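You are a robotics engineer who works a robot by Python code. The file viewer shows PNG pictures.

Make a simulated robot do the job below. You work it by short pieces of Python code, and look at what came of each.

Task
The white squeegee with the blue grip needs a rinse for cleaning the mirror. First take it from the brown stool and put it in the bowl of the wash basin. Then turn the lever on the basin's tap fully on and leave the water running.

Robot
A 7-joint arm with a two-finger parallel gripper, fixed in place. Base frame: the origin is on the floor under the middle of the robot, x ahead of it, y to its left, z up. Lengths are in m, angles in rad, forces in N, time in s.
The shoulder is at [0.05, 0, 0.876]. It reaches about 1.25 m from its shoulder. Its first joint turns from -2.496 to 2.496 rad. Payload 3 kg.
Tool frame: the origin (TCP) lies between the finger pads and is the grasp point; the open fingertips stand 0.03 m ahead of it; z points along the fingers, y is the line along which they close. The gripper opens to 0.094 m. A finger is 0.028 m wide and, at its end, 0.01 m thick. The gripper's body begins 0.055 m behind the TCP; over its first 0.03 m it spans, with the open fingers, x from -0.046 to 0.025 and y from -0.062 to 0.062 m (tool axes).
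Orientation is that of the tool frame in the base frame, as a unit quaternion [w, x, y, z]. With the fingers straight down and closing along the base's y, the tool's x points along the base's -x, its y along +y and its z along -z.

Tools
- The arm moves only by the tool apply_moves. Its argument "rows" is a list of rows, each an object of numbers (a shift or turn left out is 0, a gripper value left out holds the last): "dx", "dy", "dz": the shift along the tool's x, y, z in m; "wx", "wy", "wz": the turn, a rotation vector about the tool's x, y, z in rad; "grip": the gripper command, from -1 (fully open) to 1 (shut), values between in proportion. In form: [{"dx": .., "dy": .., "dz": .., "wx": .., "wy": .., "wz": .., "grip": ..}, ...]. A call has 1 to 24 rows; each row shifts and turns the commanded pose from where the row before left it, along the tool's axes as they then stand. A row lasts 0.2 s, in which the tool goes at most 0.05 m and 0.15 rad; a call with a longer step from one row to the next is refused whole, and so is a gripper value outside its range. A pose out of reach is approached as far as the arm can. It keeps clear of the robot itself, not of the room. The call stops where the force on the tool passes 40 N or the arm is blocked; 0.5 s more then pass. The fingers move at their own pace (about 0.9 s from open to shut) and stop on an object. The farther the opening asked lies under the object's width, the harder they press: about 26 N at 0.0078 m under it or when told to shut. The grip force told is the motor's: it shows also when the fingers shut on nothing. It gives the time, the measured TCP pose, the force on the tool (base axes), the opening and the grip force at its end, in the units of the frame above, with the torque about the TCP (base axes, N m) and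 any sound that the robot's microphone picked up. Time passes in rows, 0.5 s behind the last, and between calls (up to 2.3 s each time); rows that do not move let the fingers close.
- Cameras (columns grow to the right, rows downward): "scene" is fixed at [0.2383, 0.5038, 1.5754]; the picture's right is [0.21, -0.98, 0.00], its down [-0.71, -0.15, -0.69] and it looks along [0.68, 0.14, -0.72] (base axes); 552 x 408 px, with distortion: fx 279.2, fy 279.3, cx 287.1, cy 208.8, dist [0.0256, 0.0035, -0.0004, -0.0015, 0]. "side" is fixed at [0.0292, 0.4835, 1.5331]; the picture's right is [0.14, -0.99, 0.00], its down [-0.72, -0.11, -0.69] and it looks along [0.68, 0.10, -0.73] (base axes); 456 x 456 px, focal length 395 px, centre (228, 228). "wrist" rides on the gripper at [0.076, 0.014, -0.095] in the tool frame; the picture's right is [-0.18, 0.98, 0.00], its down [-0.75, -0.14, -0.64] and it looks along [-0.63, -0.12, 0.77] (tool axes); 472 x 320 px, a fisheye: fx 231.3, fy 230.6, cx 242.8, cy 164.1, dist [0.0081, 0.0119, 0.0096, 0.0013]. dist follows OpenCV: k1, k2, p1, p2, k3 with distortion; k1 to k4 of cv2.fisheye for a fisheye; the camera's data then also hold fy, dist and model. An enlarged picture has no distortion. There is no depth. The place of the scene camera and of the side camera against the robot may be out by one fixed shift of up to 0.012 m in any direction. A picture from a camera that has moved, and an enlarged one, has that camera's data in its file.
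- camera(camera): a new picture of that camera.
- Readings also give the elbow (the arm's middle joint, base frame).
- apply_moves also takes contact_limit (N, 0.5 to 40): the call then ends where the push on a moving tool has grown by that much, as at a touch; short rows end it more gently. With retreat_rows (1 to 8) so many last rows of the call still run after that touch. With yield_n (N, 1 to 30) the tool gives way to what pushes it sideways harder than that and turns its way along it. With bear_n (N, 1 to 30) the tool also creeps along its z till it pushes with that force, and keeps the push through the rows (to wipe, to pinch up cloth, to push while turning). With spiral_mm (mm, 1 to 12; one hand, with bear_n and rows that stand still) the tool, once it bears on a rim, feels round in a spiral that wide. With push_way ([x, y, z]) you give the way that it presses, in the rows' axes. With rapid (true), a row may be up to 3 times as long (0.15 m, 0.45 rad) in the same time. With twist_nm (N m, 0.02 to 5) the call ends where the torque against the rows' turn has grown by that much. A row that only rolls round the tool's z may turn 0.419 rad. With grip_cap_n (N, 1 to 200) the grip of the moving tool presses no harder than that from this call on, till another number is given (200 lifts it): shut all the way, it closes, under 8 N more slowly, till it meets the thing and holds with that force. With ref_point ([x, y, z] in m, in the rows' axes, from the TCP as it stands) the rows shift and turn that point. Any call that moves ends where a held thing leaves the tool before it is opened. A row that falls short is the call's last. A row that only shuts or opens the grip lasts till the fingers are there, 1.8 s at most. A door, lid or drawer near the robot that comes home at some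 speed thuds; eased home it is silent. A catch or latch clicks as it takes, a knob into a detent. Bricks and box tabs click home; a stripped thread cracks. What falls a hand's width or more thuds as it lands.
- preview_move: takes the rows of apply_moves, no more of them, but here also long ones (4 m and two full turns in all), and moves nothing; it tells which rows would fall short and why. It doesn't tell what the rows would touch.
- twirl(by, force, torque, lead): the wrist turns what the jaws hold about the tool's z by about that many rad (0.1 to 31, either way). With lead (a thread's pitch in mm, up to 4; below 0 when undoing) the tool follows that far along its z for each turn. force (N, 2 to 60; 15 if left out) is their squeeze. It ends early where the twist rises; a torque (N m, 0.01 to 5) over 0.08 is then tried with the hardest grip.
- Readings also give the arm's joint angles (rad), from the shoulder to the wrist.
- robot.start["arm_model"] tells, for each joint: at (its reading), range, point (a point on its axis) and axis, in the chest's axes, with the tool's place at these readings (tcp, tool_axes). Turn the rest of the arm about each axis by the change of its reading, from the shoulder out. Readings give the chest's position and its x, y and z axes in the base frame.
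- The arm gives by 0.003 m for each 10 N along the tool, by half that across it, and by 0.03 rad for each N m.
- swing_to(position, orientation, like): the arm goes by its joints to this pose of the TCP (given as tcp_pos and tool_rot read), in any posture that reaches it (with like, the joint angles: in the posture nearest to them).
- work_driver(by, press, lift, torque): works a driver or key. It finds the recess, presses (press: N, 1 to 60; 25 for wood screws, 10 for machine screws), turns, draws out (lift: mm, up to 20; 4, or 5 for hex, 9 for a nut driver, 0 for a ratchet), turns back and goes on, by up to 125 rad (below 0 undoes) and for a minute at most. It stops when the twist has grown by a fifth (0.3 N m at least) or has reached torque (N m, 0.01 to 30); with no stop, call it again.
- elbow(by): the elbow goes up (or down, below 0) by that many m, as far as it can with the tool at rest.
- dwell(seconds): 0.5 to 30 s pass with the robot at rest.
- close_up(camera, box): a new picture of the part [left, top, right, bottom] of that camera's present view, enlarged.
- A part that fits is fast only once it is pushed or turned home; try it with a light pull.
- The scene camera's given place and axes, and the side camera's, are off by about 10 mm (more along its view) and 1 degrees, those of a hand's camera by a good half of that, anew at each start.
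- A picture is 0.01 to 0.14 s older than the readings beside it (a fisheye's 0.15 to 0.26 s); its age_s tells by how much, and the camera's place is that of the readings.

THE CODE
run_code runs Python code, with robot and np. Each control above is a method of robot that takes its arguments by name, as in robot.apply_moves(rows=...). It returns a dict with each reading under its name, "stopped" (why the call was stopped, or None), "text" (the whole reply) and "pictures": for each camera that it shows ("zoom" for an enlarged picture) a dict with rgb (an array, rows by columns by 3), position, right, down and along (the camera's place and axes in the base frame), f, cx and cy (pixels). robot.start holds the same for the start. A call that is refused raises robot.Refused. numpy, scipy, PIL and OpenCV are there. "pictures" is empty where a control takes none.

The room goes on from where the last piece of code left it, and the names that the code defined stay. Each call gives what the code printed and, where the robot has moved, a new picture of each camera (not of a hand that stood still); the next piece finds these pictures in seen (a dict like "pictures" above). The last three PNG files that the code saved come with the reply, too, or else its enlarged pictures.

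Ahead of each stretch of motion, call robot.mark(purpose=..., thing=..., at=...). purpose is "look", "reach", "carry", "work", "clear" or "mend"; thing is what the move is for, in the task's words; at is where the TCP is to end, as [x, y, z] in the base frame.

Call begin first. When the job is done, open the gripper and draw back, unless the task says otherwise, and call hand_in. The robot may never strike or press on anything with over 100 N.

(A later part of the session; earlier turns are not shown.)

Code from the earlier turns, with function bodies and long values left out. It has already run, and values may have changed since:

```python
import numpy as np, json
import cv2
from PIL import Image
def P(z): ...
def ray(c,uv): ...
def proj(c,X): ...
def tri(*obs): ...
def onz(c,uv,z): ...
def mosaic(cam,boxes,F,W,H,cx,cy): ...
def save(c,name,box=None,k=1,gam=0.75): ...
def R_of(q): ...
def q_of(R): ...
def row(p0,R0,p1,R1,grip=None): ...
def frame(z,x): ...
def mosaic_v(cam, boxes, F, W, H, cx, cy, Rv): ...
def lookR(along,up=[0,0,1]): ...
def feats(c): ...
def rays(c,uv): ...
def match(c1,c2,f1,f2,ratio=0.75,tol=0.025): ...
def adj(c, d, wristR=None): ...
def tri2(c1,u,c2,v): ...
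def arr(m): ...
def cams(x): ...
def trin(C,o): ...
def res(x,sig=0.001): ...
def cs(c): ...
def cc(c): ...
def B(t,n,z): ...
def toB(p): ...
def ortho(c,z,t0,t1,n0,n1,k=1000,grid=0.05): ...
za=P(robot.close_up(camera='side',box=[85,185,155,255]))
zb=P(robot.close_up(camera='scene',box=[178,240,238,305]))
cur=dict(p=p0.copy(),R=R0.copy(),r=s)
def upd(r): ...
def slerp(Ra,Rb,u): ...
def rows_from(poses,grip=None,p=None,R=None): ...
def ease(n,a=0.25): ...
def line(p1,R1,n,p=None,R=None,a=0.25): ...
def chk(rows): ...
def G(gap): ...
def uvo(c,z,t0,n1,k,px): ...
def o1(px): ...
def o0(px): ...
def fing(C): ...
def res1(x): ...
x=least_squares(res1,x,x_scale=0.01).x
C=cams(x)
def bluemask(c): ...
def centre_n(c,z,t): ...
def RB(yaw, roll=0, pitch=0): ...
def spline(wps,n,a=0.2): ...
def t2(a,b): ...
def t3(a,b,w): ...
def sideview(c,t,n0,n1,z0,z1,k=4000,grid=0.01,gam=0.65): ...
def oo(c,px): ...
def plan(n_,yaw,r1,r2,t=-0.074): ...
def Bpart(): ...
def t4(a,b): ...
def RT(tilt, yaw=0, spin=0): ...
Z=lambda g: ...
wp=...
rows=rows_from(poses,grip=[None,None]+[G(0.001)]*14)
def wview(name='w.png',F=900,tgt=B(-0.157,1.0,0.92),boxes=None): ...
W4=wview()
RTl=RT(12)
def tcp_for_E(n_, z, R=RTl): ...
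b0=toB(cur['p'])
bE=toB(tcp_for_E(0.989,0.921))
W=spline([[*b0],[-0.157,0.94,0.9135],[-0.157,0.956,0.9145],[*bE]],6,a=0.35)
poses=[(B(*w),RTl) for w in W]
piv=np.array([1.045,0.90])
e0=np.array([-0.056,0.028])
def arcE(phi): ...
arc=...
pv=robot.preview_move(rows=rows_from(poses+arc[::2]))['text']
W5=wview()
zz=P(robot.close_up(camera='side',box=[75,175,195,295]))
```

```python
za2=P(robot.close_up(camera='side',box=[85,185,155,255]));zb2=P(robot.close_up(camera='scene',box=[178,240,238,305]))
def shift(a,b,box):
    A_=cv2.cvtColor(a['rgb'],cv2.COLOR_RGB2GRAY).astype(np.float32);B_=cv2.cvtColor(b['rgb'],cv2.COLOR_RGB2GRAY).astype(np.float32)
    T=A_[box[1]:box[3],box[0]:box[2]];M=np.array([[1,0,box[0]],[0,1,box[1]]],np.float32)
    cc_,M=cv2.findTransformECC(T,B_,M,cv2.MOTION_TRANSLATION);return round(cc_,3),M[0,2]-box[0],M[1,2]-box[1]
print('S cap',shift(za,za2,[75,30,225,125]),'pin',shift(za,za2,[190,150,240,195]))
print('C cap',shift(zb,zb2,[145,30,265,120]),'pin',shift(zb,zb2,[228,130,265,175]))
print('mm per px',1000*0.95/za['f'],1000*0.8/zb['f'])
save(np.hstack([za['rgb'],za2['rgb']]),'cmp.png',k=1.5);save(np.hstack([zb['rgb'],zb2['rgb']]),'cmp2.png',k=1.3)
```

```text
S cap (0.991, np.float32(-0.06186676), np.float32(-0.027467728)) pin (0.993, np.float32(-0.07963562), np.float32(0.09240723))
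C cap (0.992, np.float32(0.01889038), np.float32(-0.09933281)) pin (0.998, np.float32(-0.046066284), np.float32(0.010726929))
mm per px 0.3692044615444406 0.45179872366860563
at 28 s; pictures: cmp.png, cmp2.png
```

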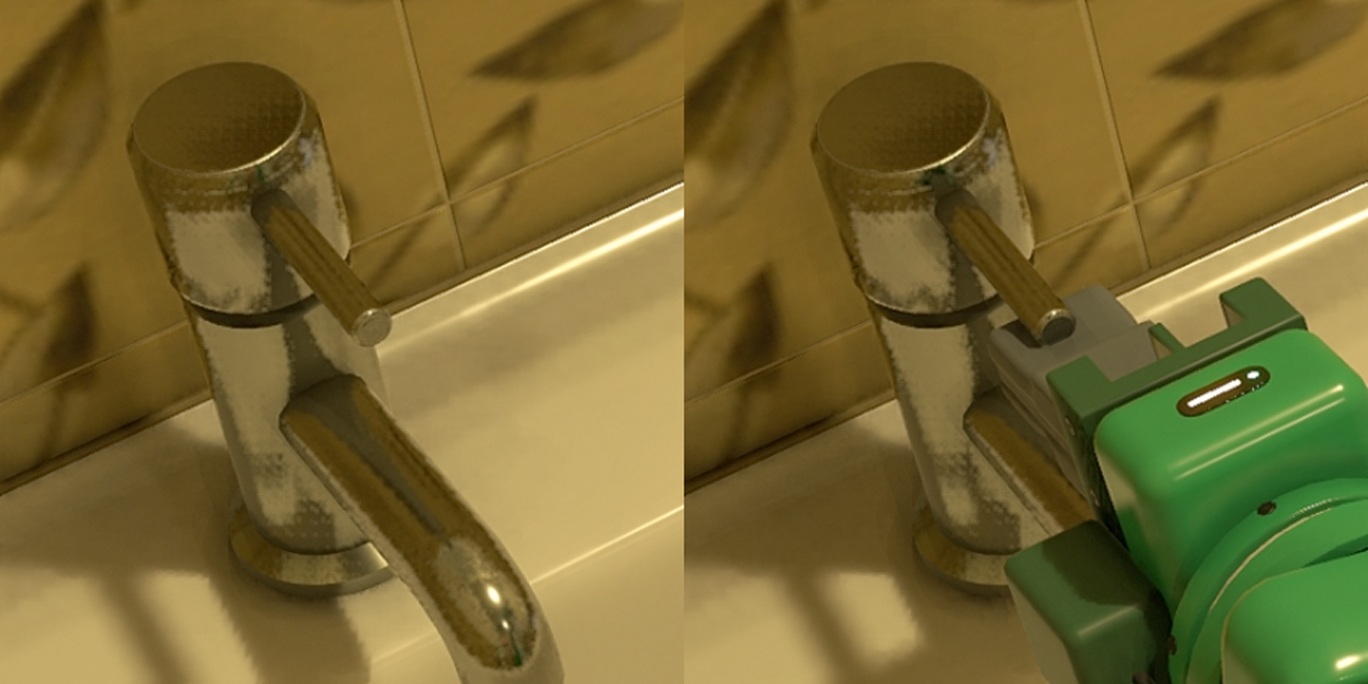

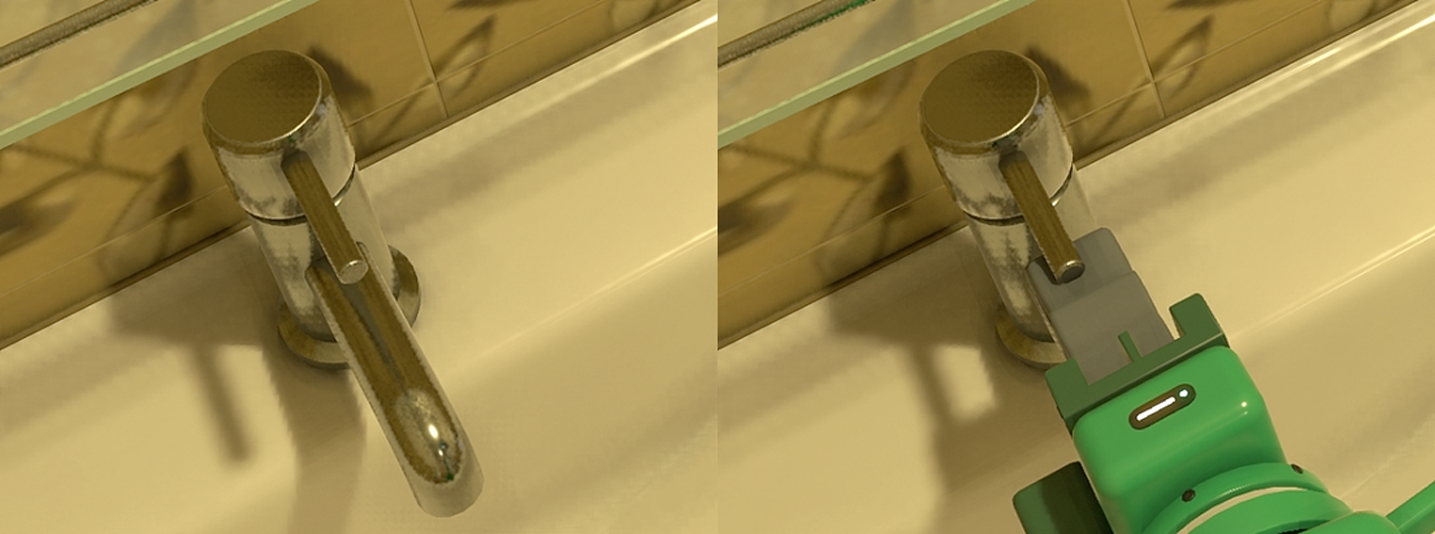

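```python
O=np.array([-0.157,1.045]);RTs=RT(15)
def tcp_K(phi,side=1,r_=0.059,gap=0.0,z=0.9325,R=RTs):
    # side=+1: push anticlockwise with the right front corner of the fingertips
    a=np.radians(phi);d=np.array([side*np.sin(a),-np.cos(a)]);v=np.array([side*np.cos(a),np.sin(a)])
    K=O+r_*d-(0.0045+gap)*v
    return B(K[0],K[1],z)-R@np.array([side*0.0135,0,0.029])
b0=toB(cur['p']);b1=toB(tcp_K(0,gap=0.007))
W=spline([[*b0,12],[b0[0]-0.004,b0[1]-0.002,b0[2]-0.006,12],[b0[0]-0.018,b1[1],b0[2]-0.007,12.5],[b1[0]-0.002,b1[1],b0[2]+0.0,13.5],[b1[0]-0.002,b1[1],b1[2]-0.005,14.5],[*b1,15]],8,a=0.25)
poses=[(B(*w[:3]),RT(w[3])) for w in W]
for p_,R_ in poses: print(toB(p_),'K top',toB(p_+R_@[0.0135,-0.009,0.02]))
arc=[(tcp_K(0,gap=g),RTs) for g in (0.005,0.003,0.0015,0)]+[(tcp_K(ph),RTs) for ph in np.cumsum([1.5]*4+[2.5]*16)]
pv=robot.preview_move(rows=rows_from(poses+arc[::3]+[(tcp_K(ph),RTs) for ph in (60,75,90,100)]))['text'];print(pv)
if 'every row is in reach' in pv:
    robot.mark(purpose='reach',thing="lever on the basin's tap",at=[float(v) for v in poses[-1][0]])
    r=upd(robot.apply_moves(rows=rows_from(poses)));print(r['text'],toB(cur['p']))
    if r['stopped'] is None:
        robot.mark(purpose='work',thing="lever on the basin's tap",at=[float(v) for v in arc[-1][0]])
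        r=upd(robot.apply_moves(rows=rows_from(arc),contact_limit=8));print(r['text'],toB(cur['p']))
W6=wview()
zz=P(robot.close_up(camera='side',box=[75,175,195,295]));save(zz,'s.png',k=2,gam=0.65)
zz=P(robot.close_up(camera='scene',box=[170,235,270,335]));save(zz,'c.png',k=2,gam=0.65)
```

```text
[-0.1591  0.9605  0.9226] K top [-0.1456  0.9819  0.9272]
[-0.1638  0.9589  0.9189] K top [-0.1503  0.9804  0.9235]
[-0.171   0.9582  0.9183] K top [-0.1575  0.9796  0.9229]
[-0.1783  0.958   0.9188] K top [-0.1648  0.9795  0.9232]
[-0.1836  0.958   0.9237] K top [-0.1701  0.9795  0.9278]
[-0.184   0.958   0.9309] K top [-0.1705  0.9796  0.9348]
[-0.1834  0.958   0.9374] K top [-0.1699  0.9796  0.941 ]
[-0.182  0.958  0.94 ] K top [-0.1685  0.9796  0.9435]
every row is in reach
time: 29.8
tcp_pos: [0.5541, 0.8008, 0.9403]
tool_rot: [-0.563, 0.73, -0.306, 0.237]
ft_force: [0.6, 0.3, -0.2]
torque: [0.01, 0.0, 0.0]
finger_gap: 0.0
grip_force: 18.7
joint angles: [-0.794, 0.347, -0.281, 0.318, 0.836, -0.185, -1.899]
elbow: [0.2728, 0.4681, 1.1789]
joints allow a turn about the tool's z of: [5.411, -1.047]
chest position: [-0.0008, -0.0002, 0.9618]
chest axes: [[1.0, 0.0004, -0.0001], [-0.0004, 1.0, -0.0001], [0.0001, 0.0001, 1.0]] [-0.1809  0.9569  0.9403]
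time: 31.3
tcp_pos: [0.5573, 0.7999, 0.9412]
tool_rot: [-0.56, 0.735, -0.302, 0.233]
ft_force: [-1.1, 0.7, 0.2]
torque: [0.0, 0.01, 0.0]
finger_gap: 0.0
grip_force: 17.9
joint angles: [-0.784, 0.347, -0.283, 0.316, 0.824, -0.178, -1.895]
elbow: [0.2756, 0.4649, 1.1773]
joints allow a turn about the tool's z of: [5.585, -1.047]
chest position: [-0.0008, -0.0002, 0.9618]
chest axes: [[1.0, 0.0004, -0.0001], [-0.0004, 1.0, -0.0001], [0.0001, 0.0001, 1.0]]
stopped in row 5: the force on the tool changed by as much as was asked; the commanded pose now lies on the row's line, as far along as the tool got [-0.178   0.9585  0.9412]
at 31 s; pictures: scene, wrist, side, w.png, s.png, c.png
```

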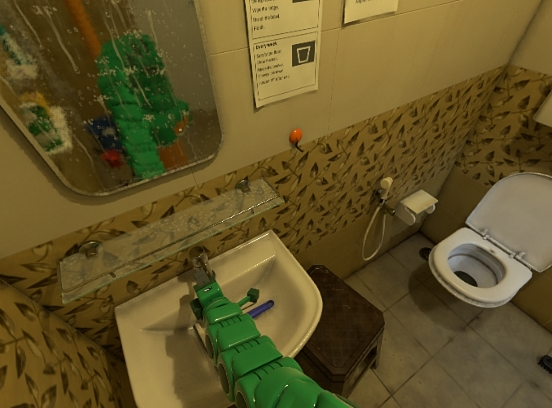

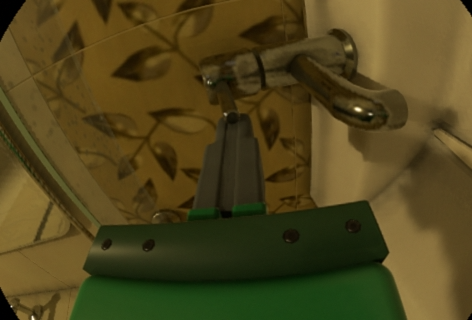

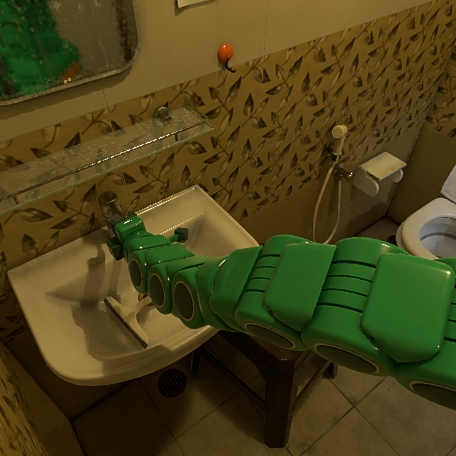

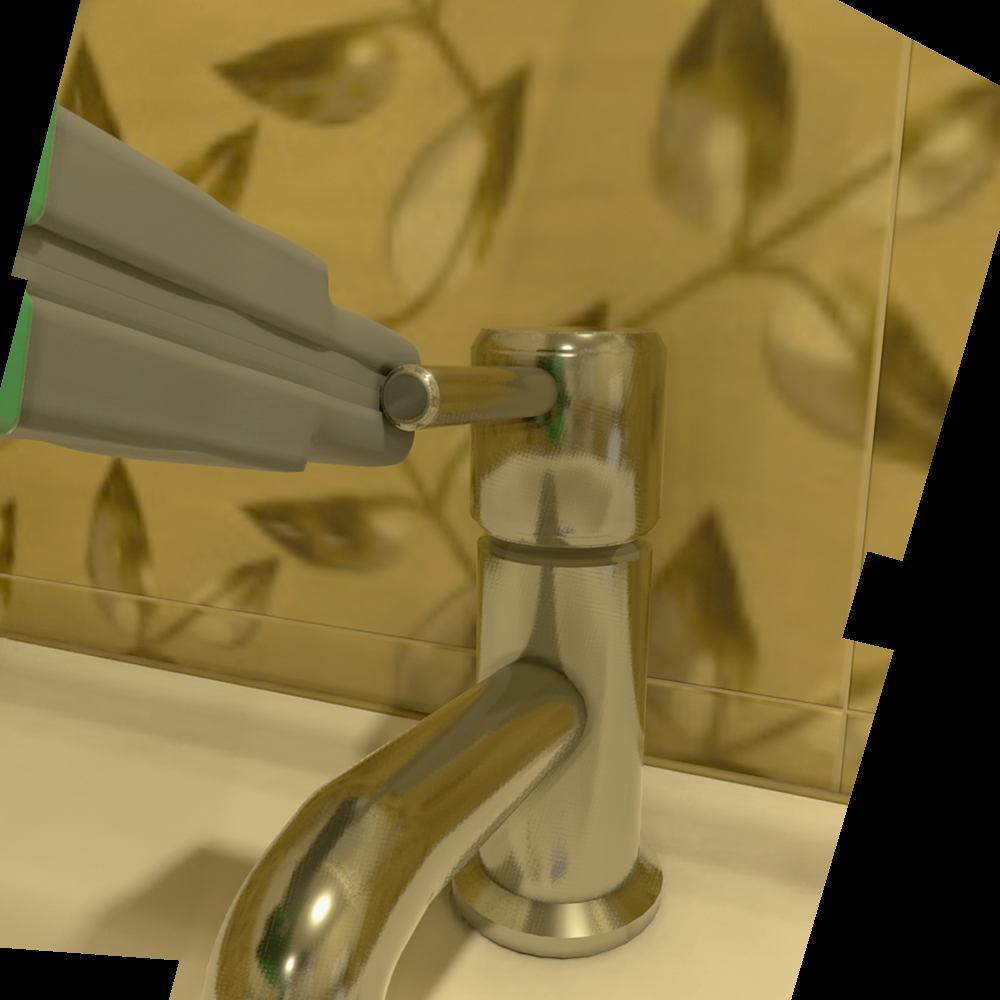

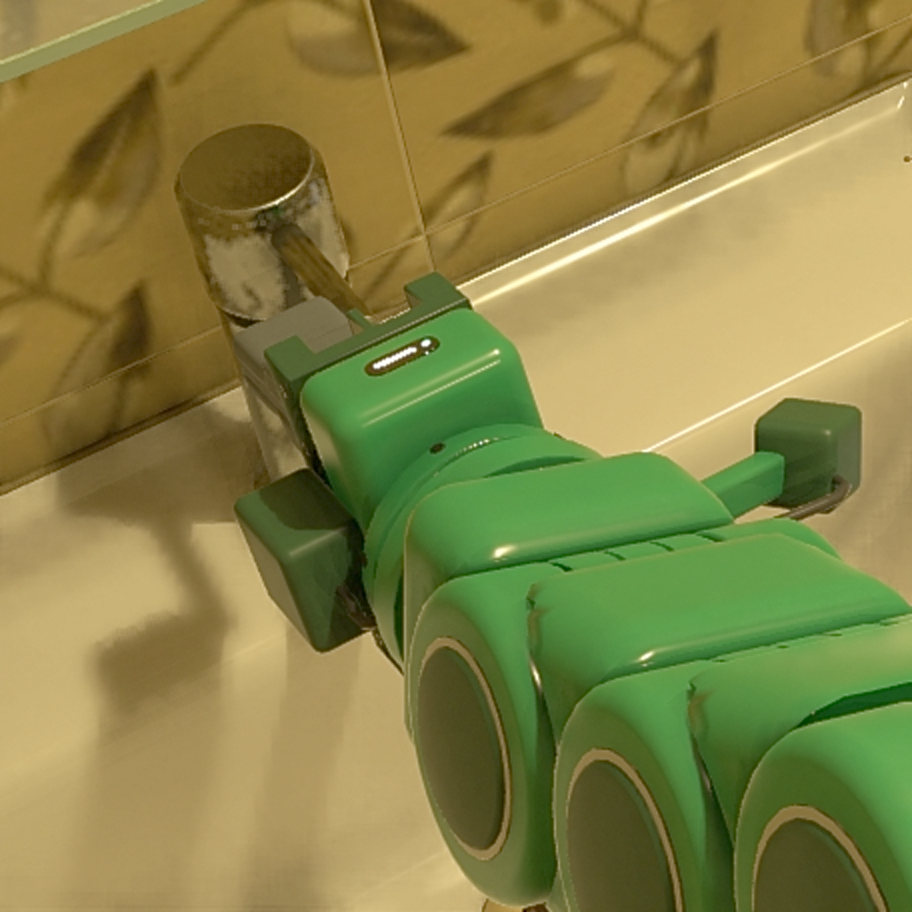

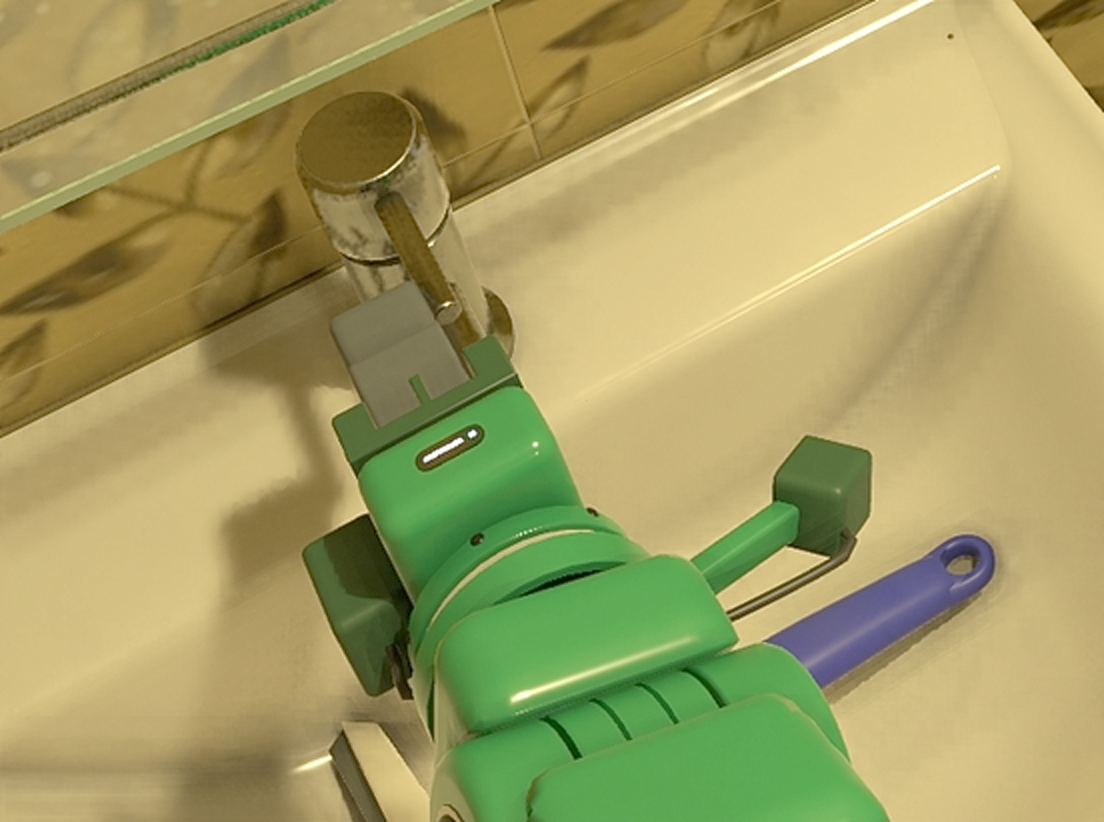

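```python
za3=P(robot.close_up(camera='side',box=[85,185,155,255]));zb3=P(robot.close_up(camera='scene',box=[178,240,238,305]))
print('S cap',shift(za,za3,[75,30,225,125]),'pin',shift(za,za3,[175,125,225,175]))
print('C cap',shift(zb,zb3,[145,30,265,120]),'pin',shift(zb,zb3,[215,115,262,160]))
save(np.hstack([zb['rgb'],zb3['rgb']]),'cmp2.png',k=1.3)
print(toB(onz(cc(zb3),(272,208),0.935)),toB(onz(cc(zb),(272,208),0.935)))
```

```text
S cap (0.989, np.float32(-0.065956116), np.float32(-0.06367302)) pin (0.998, np.float32(0.09169006), np.float32(0.12700653))
C cap (0.993, np.float32(-0.011001587), np.float32(-0.08388519)) pin (0.994, np.float32(0.022720337), np.float32(-0.046966553))
[-0.1566  0.9726  0.935 ] [-0.1566  0.9726  0.935 ]
at 31 s; pictures: cmp2.png
```

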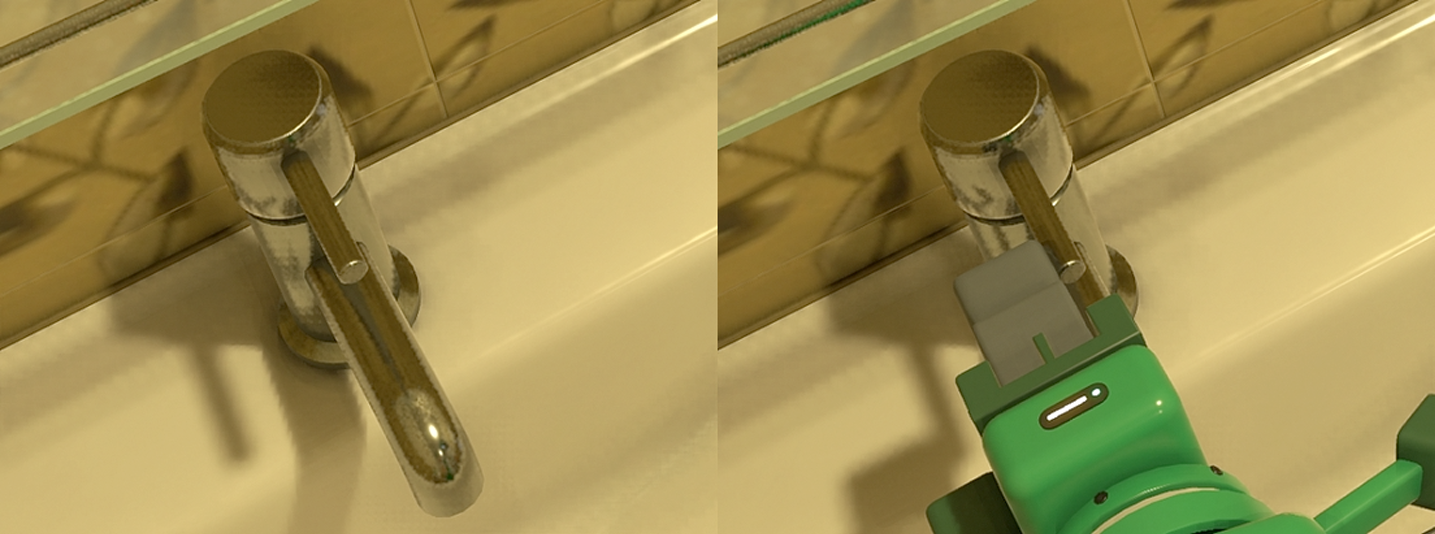

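```python
def tcp_K(phi,side=1,r_=0.059,gap=0.0,z=0.9325,R=RTs):
    a=np.radians(phi);d=np.array([side*np.sin(a),-np.cos(a)]);v=np.array([side*np.cos(a),np.sin(a)])
    K=O+r_*d-(0.0045+gap)*v
    return B(K[0],K[1],z)-R@np.array([side*0.0155,0,0.029])
b0=toB(cur['p']);b1=toB(tcp_K(0,-1,gap=0.006))
W=spline([[*b0],[b0[0]-0.003,b0[1]-0.012,0.94],[b0[0]+0.002,0.934,0.94],[-0.157,0.931,0.94],[b1[0]-0.003,0.934,0.94],[b1[0]+0.001,0.946,0.94],[*b1]],9,a=0.25)
poses=[(B(*w[:3]),RTs) for w in W]
for p_,R_ in poses: print(toB(p_),'tip',toB(p_+R_@[0,0,0.03]))
arc=[(tcp_K(0,-1,gap=g),RTs) for g in (0.004,0.002,0.0005)]+[(tcp_K(ph,-1),RTs) for ph in np.cumsum([1.5]*4+[2.5]*17)]
print('left wall',toB(onz(C['S'],(213,1262),0)))
pv=robot.preview_move(rows=rows_from(poses+arc[::3]+[(tcp_K(ph,-1),RTs) for ph in (60,75,90,100)]))['text'];print(pv)
if 'every row is in reach' in pv:
    robot.mark(purpose='reach',thing="lever on the basin's tap",at=[float(v) for v in poses[-1][0]])
    r=upd(robot.apply_moves(rows=rows_from(poses)));print(r['text'],toB(cur['p']))
    if r['stopped'] is None:
        robot.mark(purpose='work',thing="lever on the basin's tap",at=[float(v) for v in arc[-1][0]])
        r=upd(robot.apply_moves(rows=rows_from(arc),contact_limit=9));print(r['text'],toB(cur['p']))
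W7=wview()
zz=P(robot.close_up(camera='side',box=[60,175,200,315]));save(zz,'s.png',k=2,gam=0.65)
zz=P(robot.close_up(camera='scene',box=[160,235,260,335]));save(zz,'c.png',k=2,gam=0.65)
```

```text
[-0.1798  0.9542  0.9406] tip [-0.1798  0.9832  0.9328]
[-0.1807  0.9439  0.94  ] tip [-0.1807  0.9729  0.9322]
[-0.1746  0.9334  0.94  ] tip [-0.1746  0.9624  0.9322]
[-0.1621  0.9312  0.94  ] tip [-0.1621  0.9602  0.9322]
[-0.1493  0.9313  0.94  ] tip [-0.1493  0.9603  0.9322]
[-0.1367  0.933   0.94  ] tip [-0.1367  0.962   0.9322]
[-0.1303  0.9429  0.94  ] tip [-0.1303  0.9719  0.9322]
[-0.1302  0.9533  0.94  ] tip [-0.1302  0.9823  0.9322]
[-0.131  0.958  0.94 ] tip [-0.131   0.987   0.9322]
left wall [-0.499   1.0901  0.    ]
every row is in reach
time: 33.7
tcp_pos: [0.5876, 0.7665, 0.9397]
tool_rot: [-0.562, 0.73, -0.309, 0.237]
ft_force: [0.9, 0.3, -0.3]
torque: [-0.01, -0.02, 0.0]
finger_gap: 0.0
grip_force: 18.8
joint angles: [-0.702, 0.337, -0.316, 0.33, 0.728, -0.183, -1.761]
elbow: [0.2923, 0.4456, 1.1787]
joints allow a turn about the tool's z of: [5.236, -1.222]
chest position: [-0.0007, -0.0002, 0.9618]
chest axes: [[1.0, 0.0004, -0.0001], [-0.0004, 1.0, -0.0001], [0.0001, 0.0001, 1.0]] [-0.1329  0.9566  0.9397]
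time: 39.4
tcp_pos: [0.5683, 0.813, 0.9408]
tool_rot: [-0.563, 0.731, -0.306, 0.234]
ft_force: [0.1, -0.1, 0.7]
torque: [-0.03, 0.01, 0.01]
finger_gap: 0.0
grip_force: 18.3
joint angles: [-0.815, 0.363, -0.243, 0.298, 0.827, -0.176, -1.969]
elbow: [0.2886, 0.4699, 1.168]
joints allow a turn about the tool's z of: [5.76, -1.047]
chest position: [-0.0007, -0.0002, 0.9618]
chest axes: [[1.0, 0.0004, -0.0001], [-0.0004, 1.0, -0.0001], [0.0001, 0.0001, 1.0]] [-0.1796  0.9755  0.9408]
at 40 s; pictures: scene, wrist, side, w.png, s.png, c.png
```

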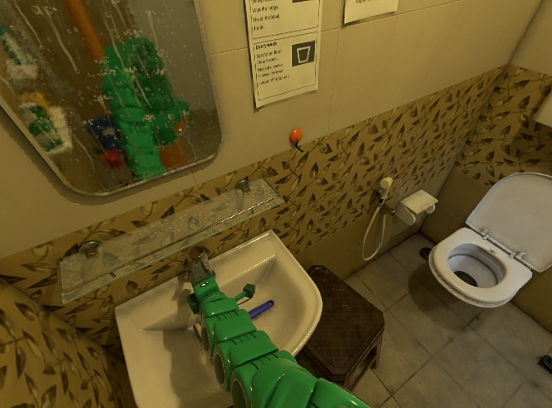

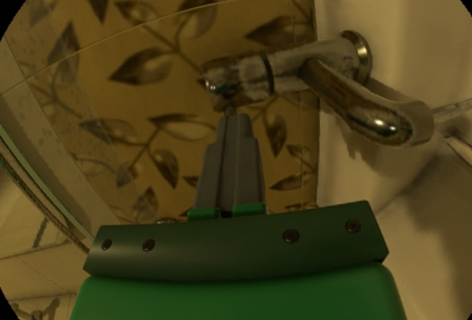

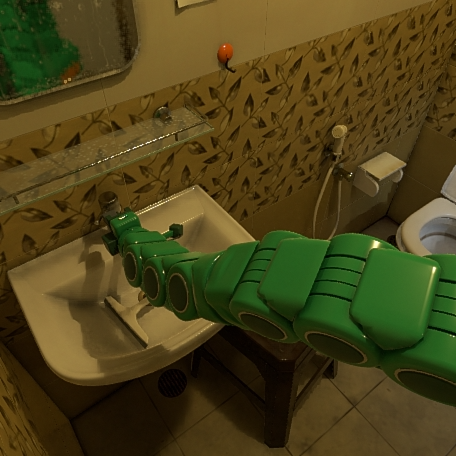

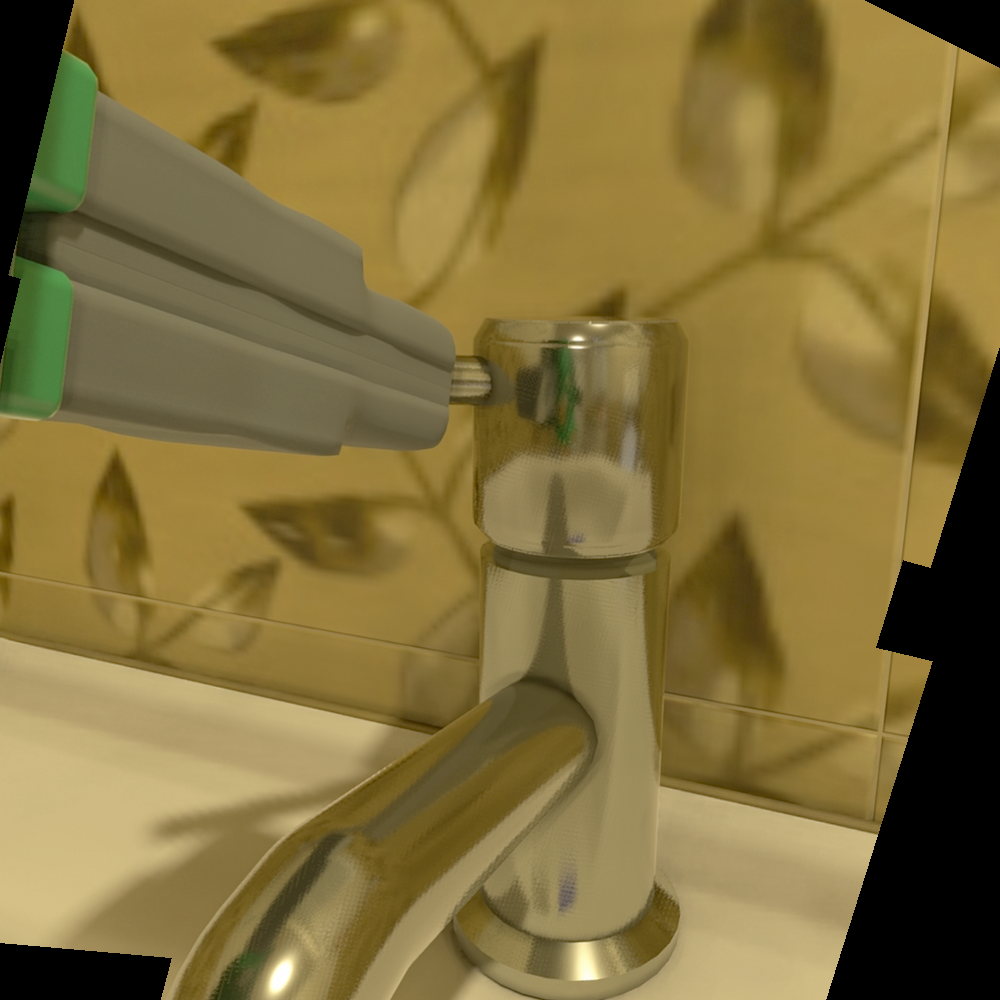

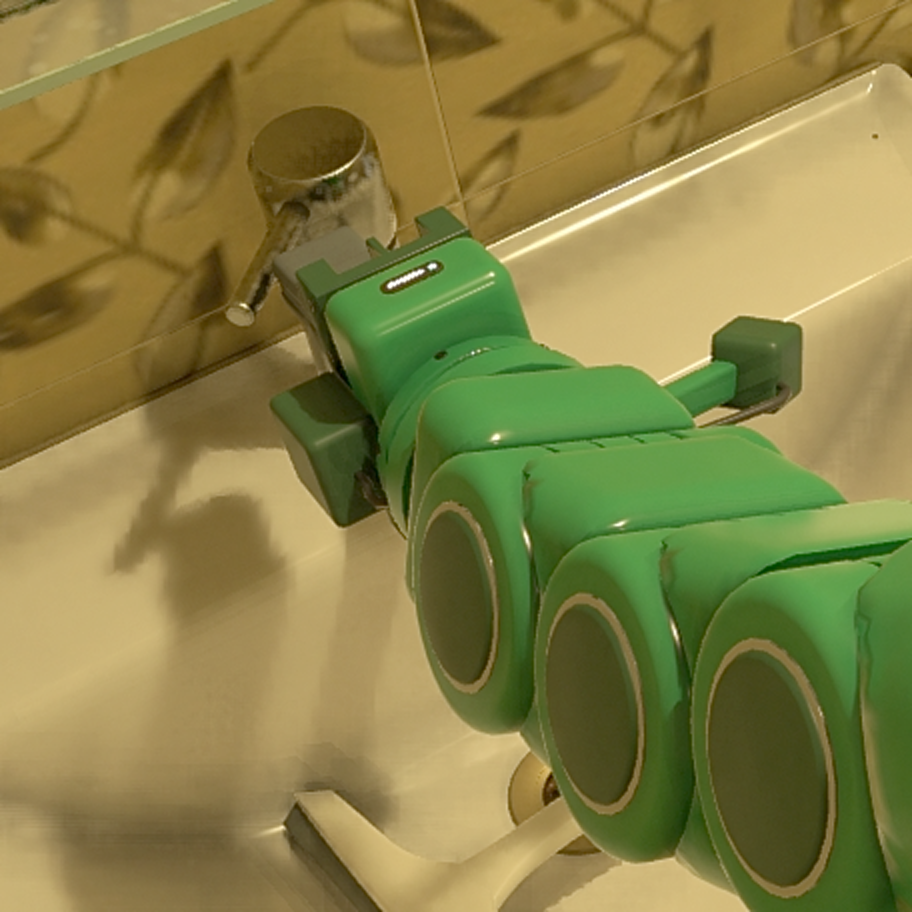

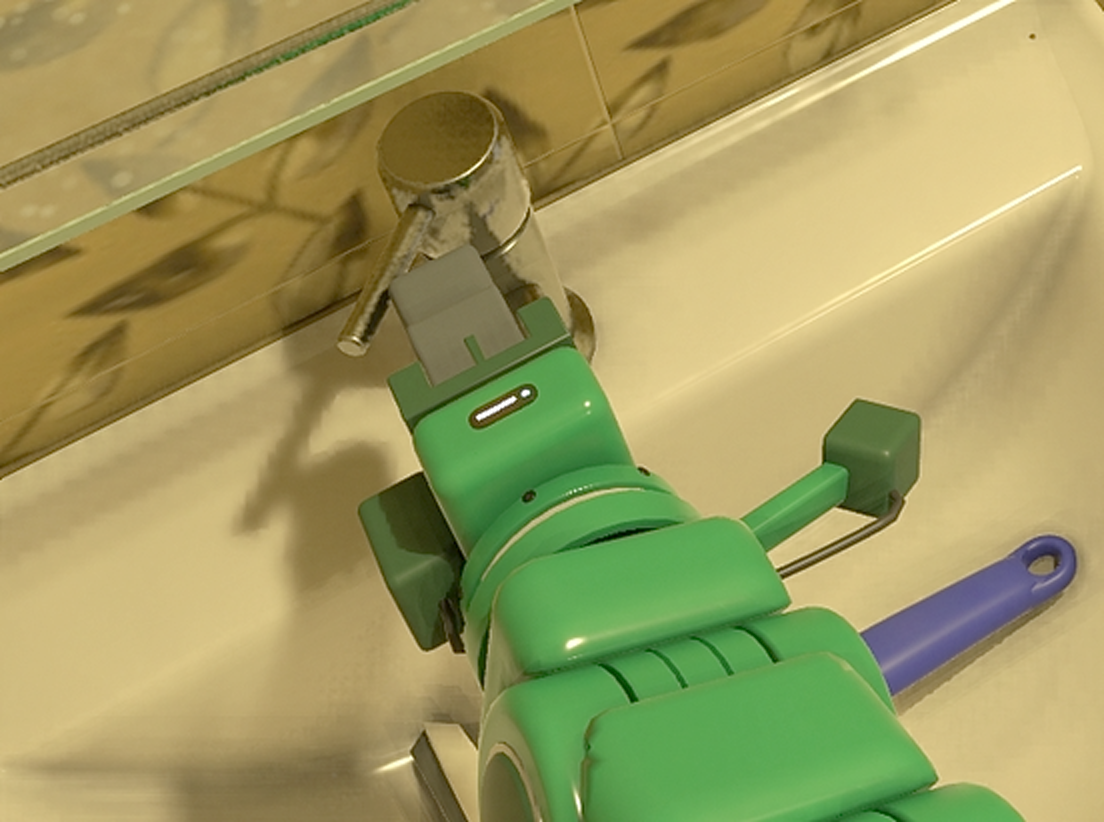

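```python
zs=cs(P(robot.close_up(camera='side',box=[60,175,200,315])));zc=cc(P(robot.close_up(camera='scene',box=[160,235,260,335])))
tip,e=t4((240,315),(352,348));print(tip,e,'angle',np.degrees(np.arctan2(O[0]-tip[0],O[1]-tip[1])),'r',np.linalg.norm(tip[:2]-O))
print('cap',t4((307,143),(437,138)))
zz=P(robot.close_up(camera='wrist',box=[352,70,472,190]));save(zz,'w.png',k=2,gam=0.6)
```

```text
[-0.2075  0.9906  0.9351] [0.0, 0.0] angle 42.83009422907569 r 0.07424013626903801
cap (array([-0.1577,  1.0462,  0.942 ]), [0.0001, 0.0001])
at 40 s; pictures: w.png
```

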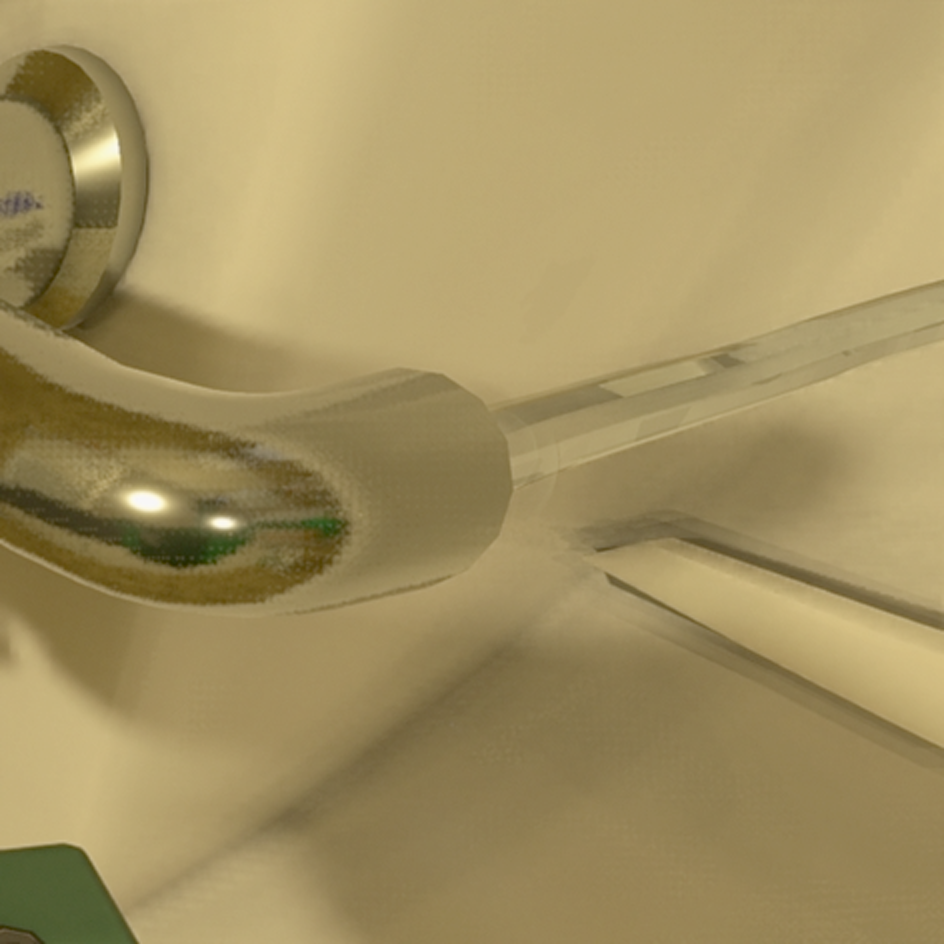

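```python
phs=np.linspace(48.5,103,25)[1:]
arc=[(tcp_K(ph,-1,r_=0.059+0.006*min(1,(ph-48.5)/30)),RTs) for ph in phs]
rows=rows_from(arc);pv=robot.preview_move(rows=rows)['text'];print(pv,chk(rows))
if 'every row is in reach' in pv:
    robot.mark(purpose='work',thing="lever on the basin's tap",at=[float(v) for v in tcp_K(93,-1,r_=0.065)])
    r=upd(robot.apply_moves(rows=rows,contact_limit=8));print(r['text'],toB(cur['p']))
W8=wview()
zs=cs(P(robot.close_up(camera='side',box=[60,175,200,315])));save(zs,'s.png',k=2,gam=0.65)
zc=cc(P(robot.close_up(camera='scene',box=[160,235,260,335])));save(zc,'c.png',k=2,gam=0.65)
```

```text
24 rows, max step 0.0052 0.0037
every row is in reach True
time: 45.0
tcp_pos: [0.5759, 0.8603, 0.9373]
tool_rot: [-0.56, 0.734, -0.307, 0.232]
ft_force: [-0.2, -2.2, -1.7]
torque: [-0.03, -0.04, 0.0]
finger_gap: 0.0
grip_force: 18.0
joint angles: [-0.956, 0.403, -0.122, 0.241, 0.922, -0.154, -2.236]
elbow: [0.3032, 0.4969, 1.1481]
joints allow a turn about the tool's z of: [6.283, -0.698]
chest position: [-0.0007, -0.0002, 0.9618]
chest axes: [[1.0, 0.0004, -0.0001], [-0.0004, 1.0, -0.0001], [0.0001, 0.0001, 1.0]]
stopped in row 21: the force on the tool changed by as much as was asked; the commanded pose now lies on the row's line, as far along as the tool got [-0.2079  1.0142  0.9373]
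at 45 s; pictures: scene, wrist, side, w.png, s.png, c.png
```

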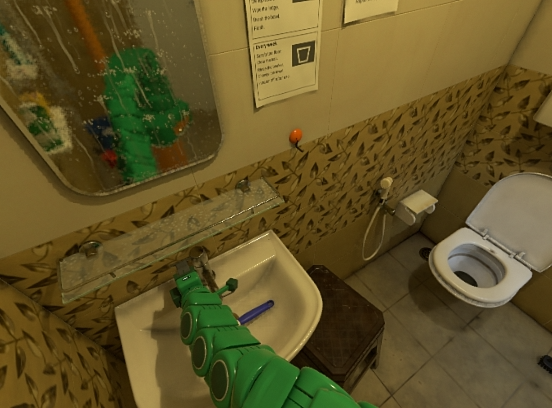

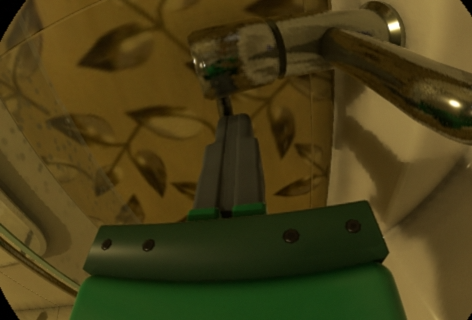

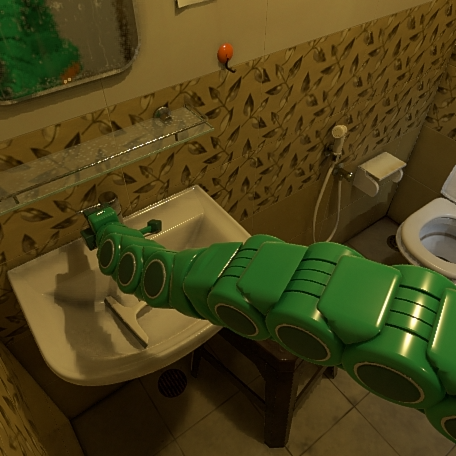

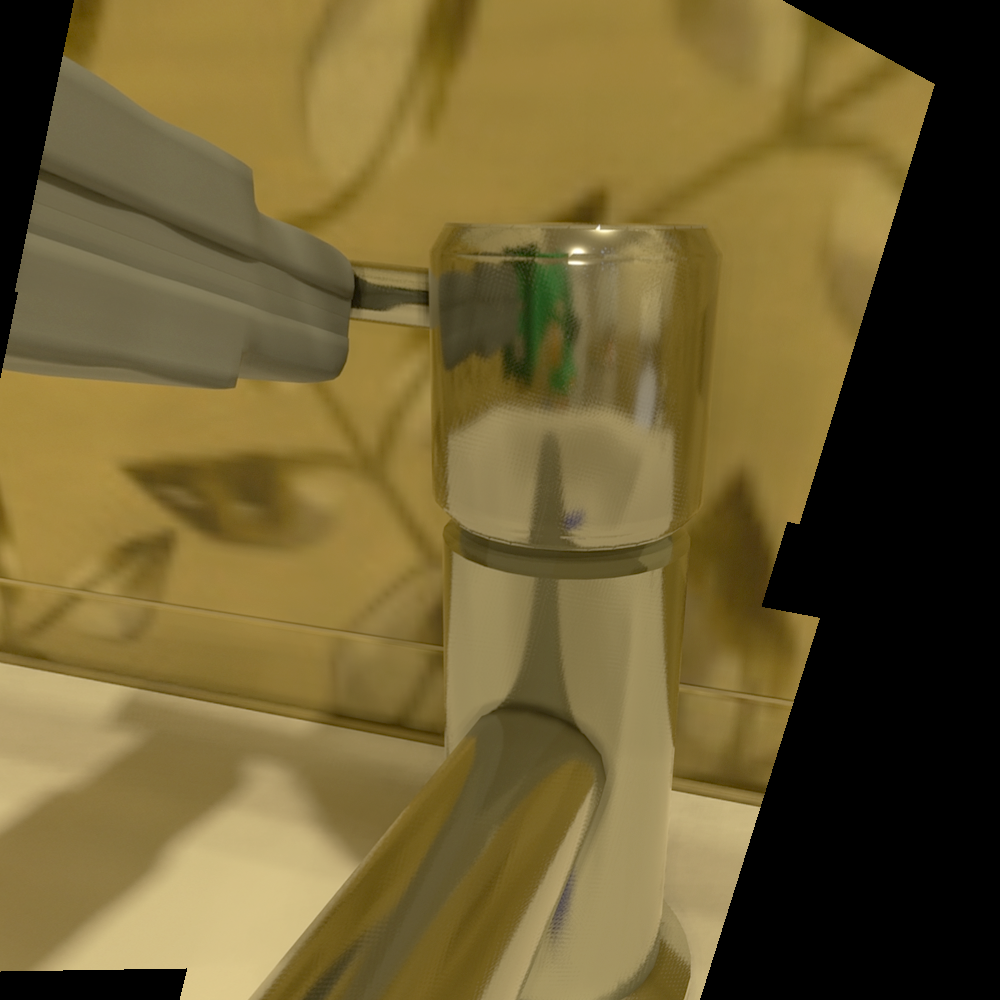

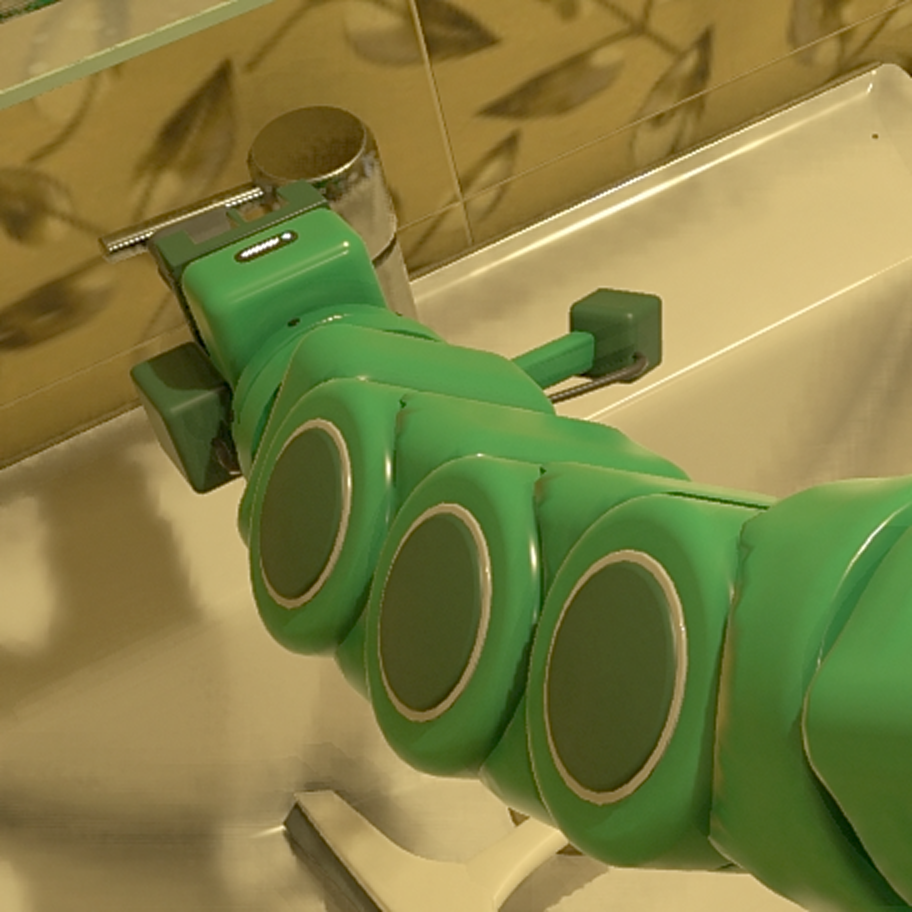

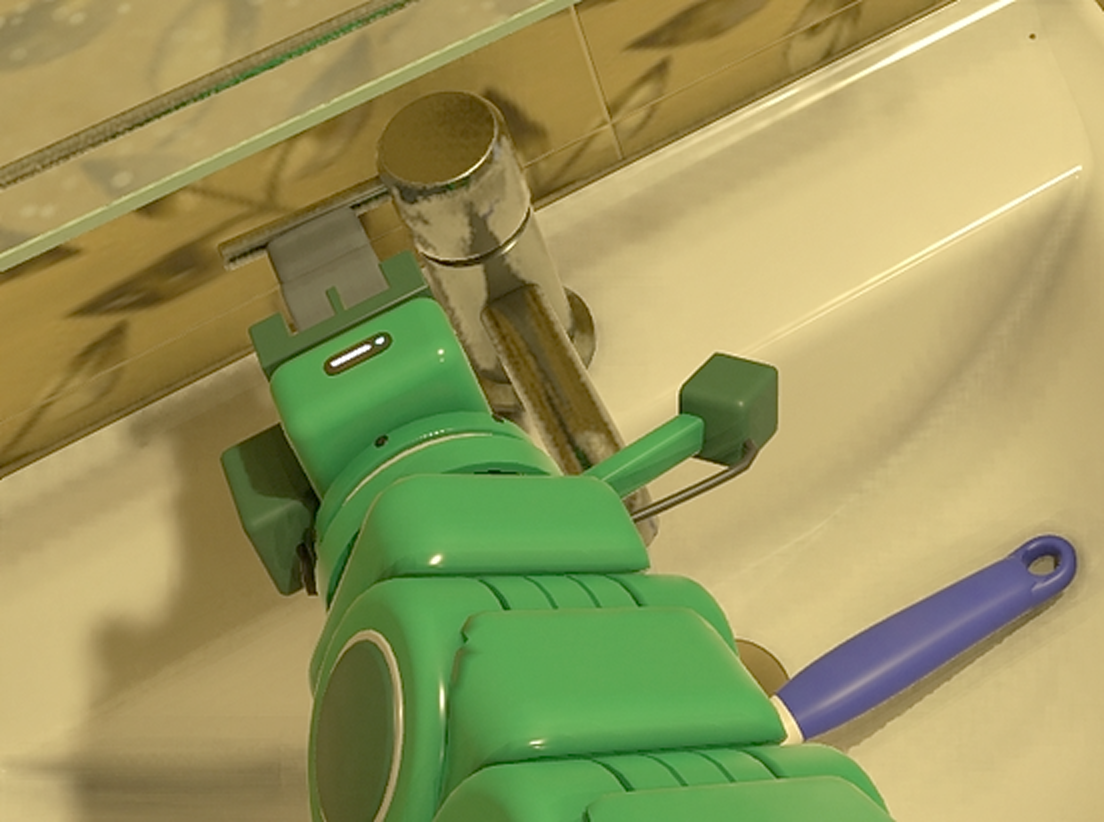

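```python
tip,e=t4((106,249),(226,257));print(tip,e,'angle',np.degrees(np.arctan2(O[0]-tip[0],O[1]-tip[1])))
b0=toB(cur['p'])
W=spline([[*b0,15],[-0.208,0.96,0.946,15],[-0.20,0.89,0.965,18],[-0.14,0.80,1.0,26],[-0.06,0.745,1.03,35]],13,a=0.3)
poses=[(B(*w[:3]),RT(w[3])) for w in W]
rows=rows_from(poses,grip=[None]*5+[-1.0]*8);pv=robot.preview_move(rows=rows)['text'];print(pv)
if 'every row is in reach' in pv and chk(rows) and np.degrees(np.arctan2(O[0]-tip[0],O[1]-tip[1]))>85:
    robot.mark(purpose='clear',thing="lever on the basin's tap",at=[float(v) for v in poses[-1][0]])
    r=upd(robot.apply_moves(rows=rows));print(r['text'],toB(cur['p']))
zs=cs(P(robot.close_up(camera='side',box=[60,175,200,315])));save(zs,'s.png',k=2,gam=0.65)
zc=cc(P(robot.close_up(camera='scene',box=[160,235,260,335])));save(zc,'c.png',k=2,gam=0.65)
zz=P(robot.close_up(camera='scene',box=[110,225,330,400]));save(zz,'c2.png',k=2,gam=0.65)
```

```text
[-0.2305  1.0454  0.9344] [0.0001, 0.0001] angle 90.2749756737652
every row is in reach
13 rows, max step 0.0338 0.0509
time: 48.0
tcp_pos: [0.4879, 0.5654, 1.0327]
tool_rot: [-0.43, 0.817, -0.339, 0.181]
ft_force: [0.8, 0.1, 0.0]
torque: [-0.01, -0.02, 0.0]
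finger_gap: 0.0941
grip_force: 0.1
joint angles: [-0.927, 0.131, -0.099, 0.525, 0.26, -0.101, -1.541]
elbow: [0.2216, 0.3046, 1.3732]
joints allow a turn about the tool's z of: [6.109, -2.269]
chest position: [-0.0008, -0.0002, 0.9618]
chest axes: [[1.0, 0.0004, -0.0001], [-0.0004, 1.0, -0.0001], [0.0001, 0.0001, 1.0]] [-0.0598  0.7444  1.0327]
at 48 s; pictures: scene, wrist, side, s.png, c.png, c2.png
```

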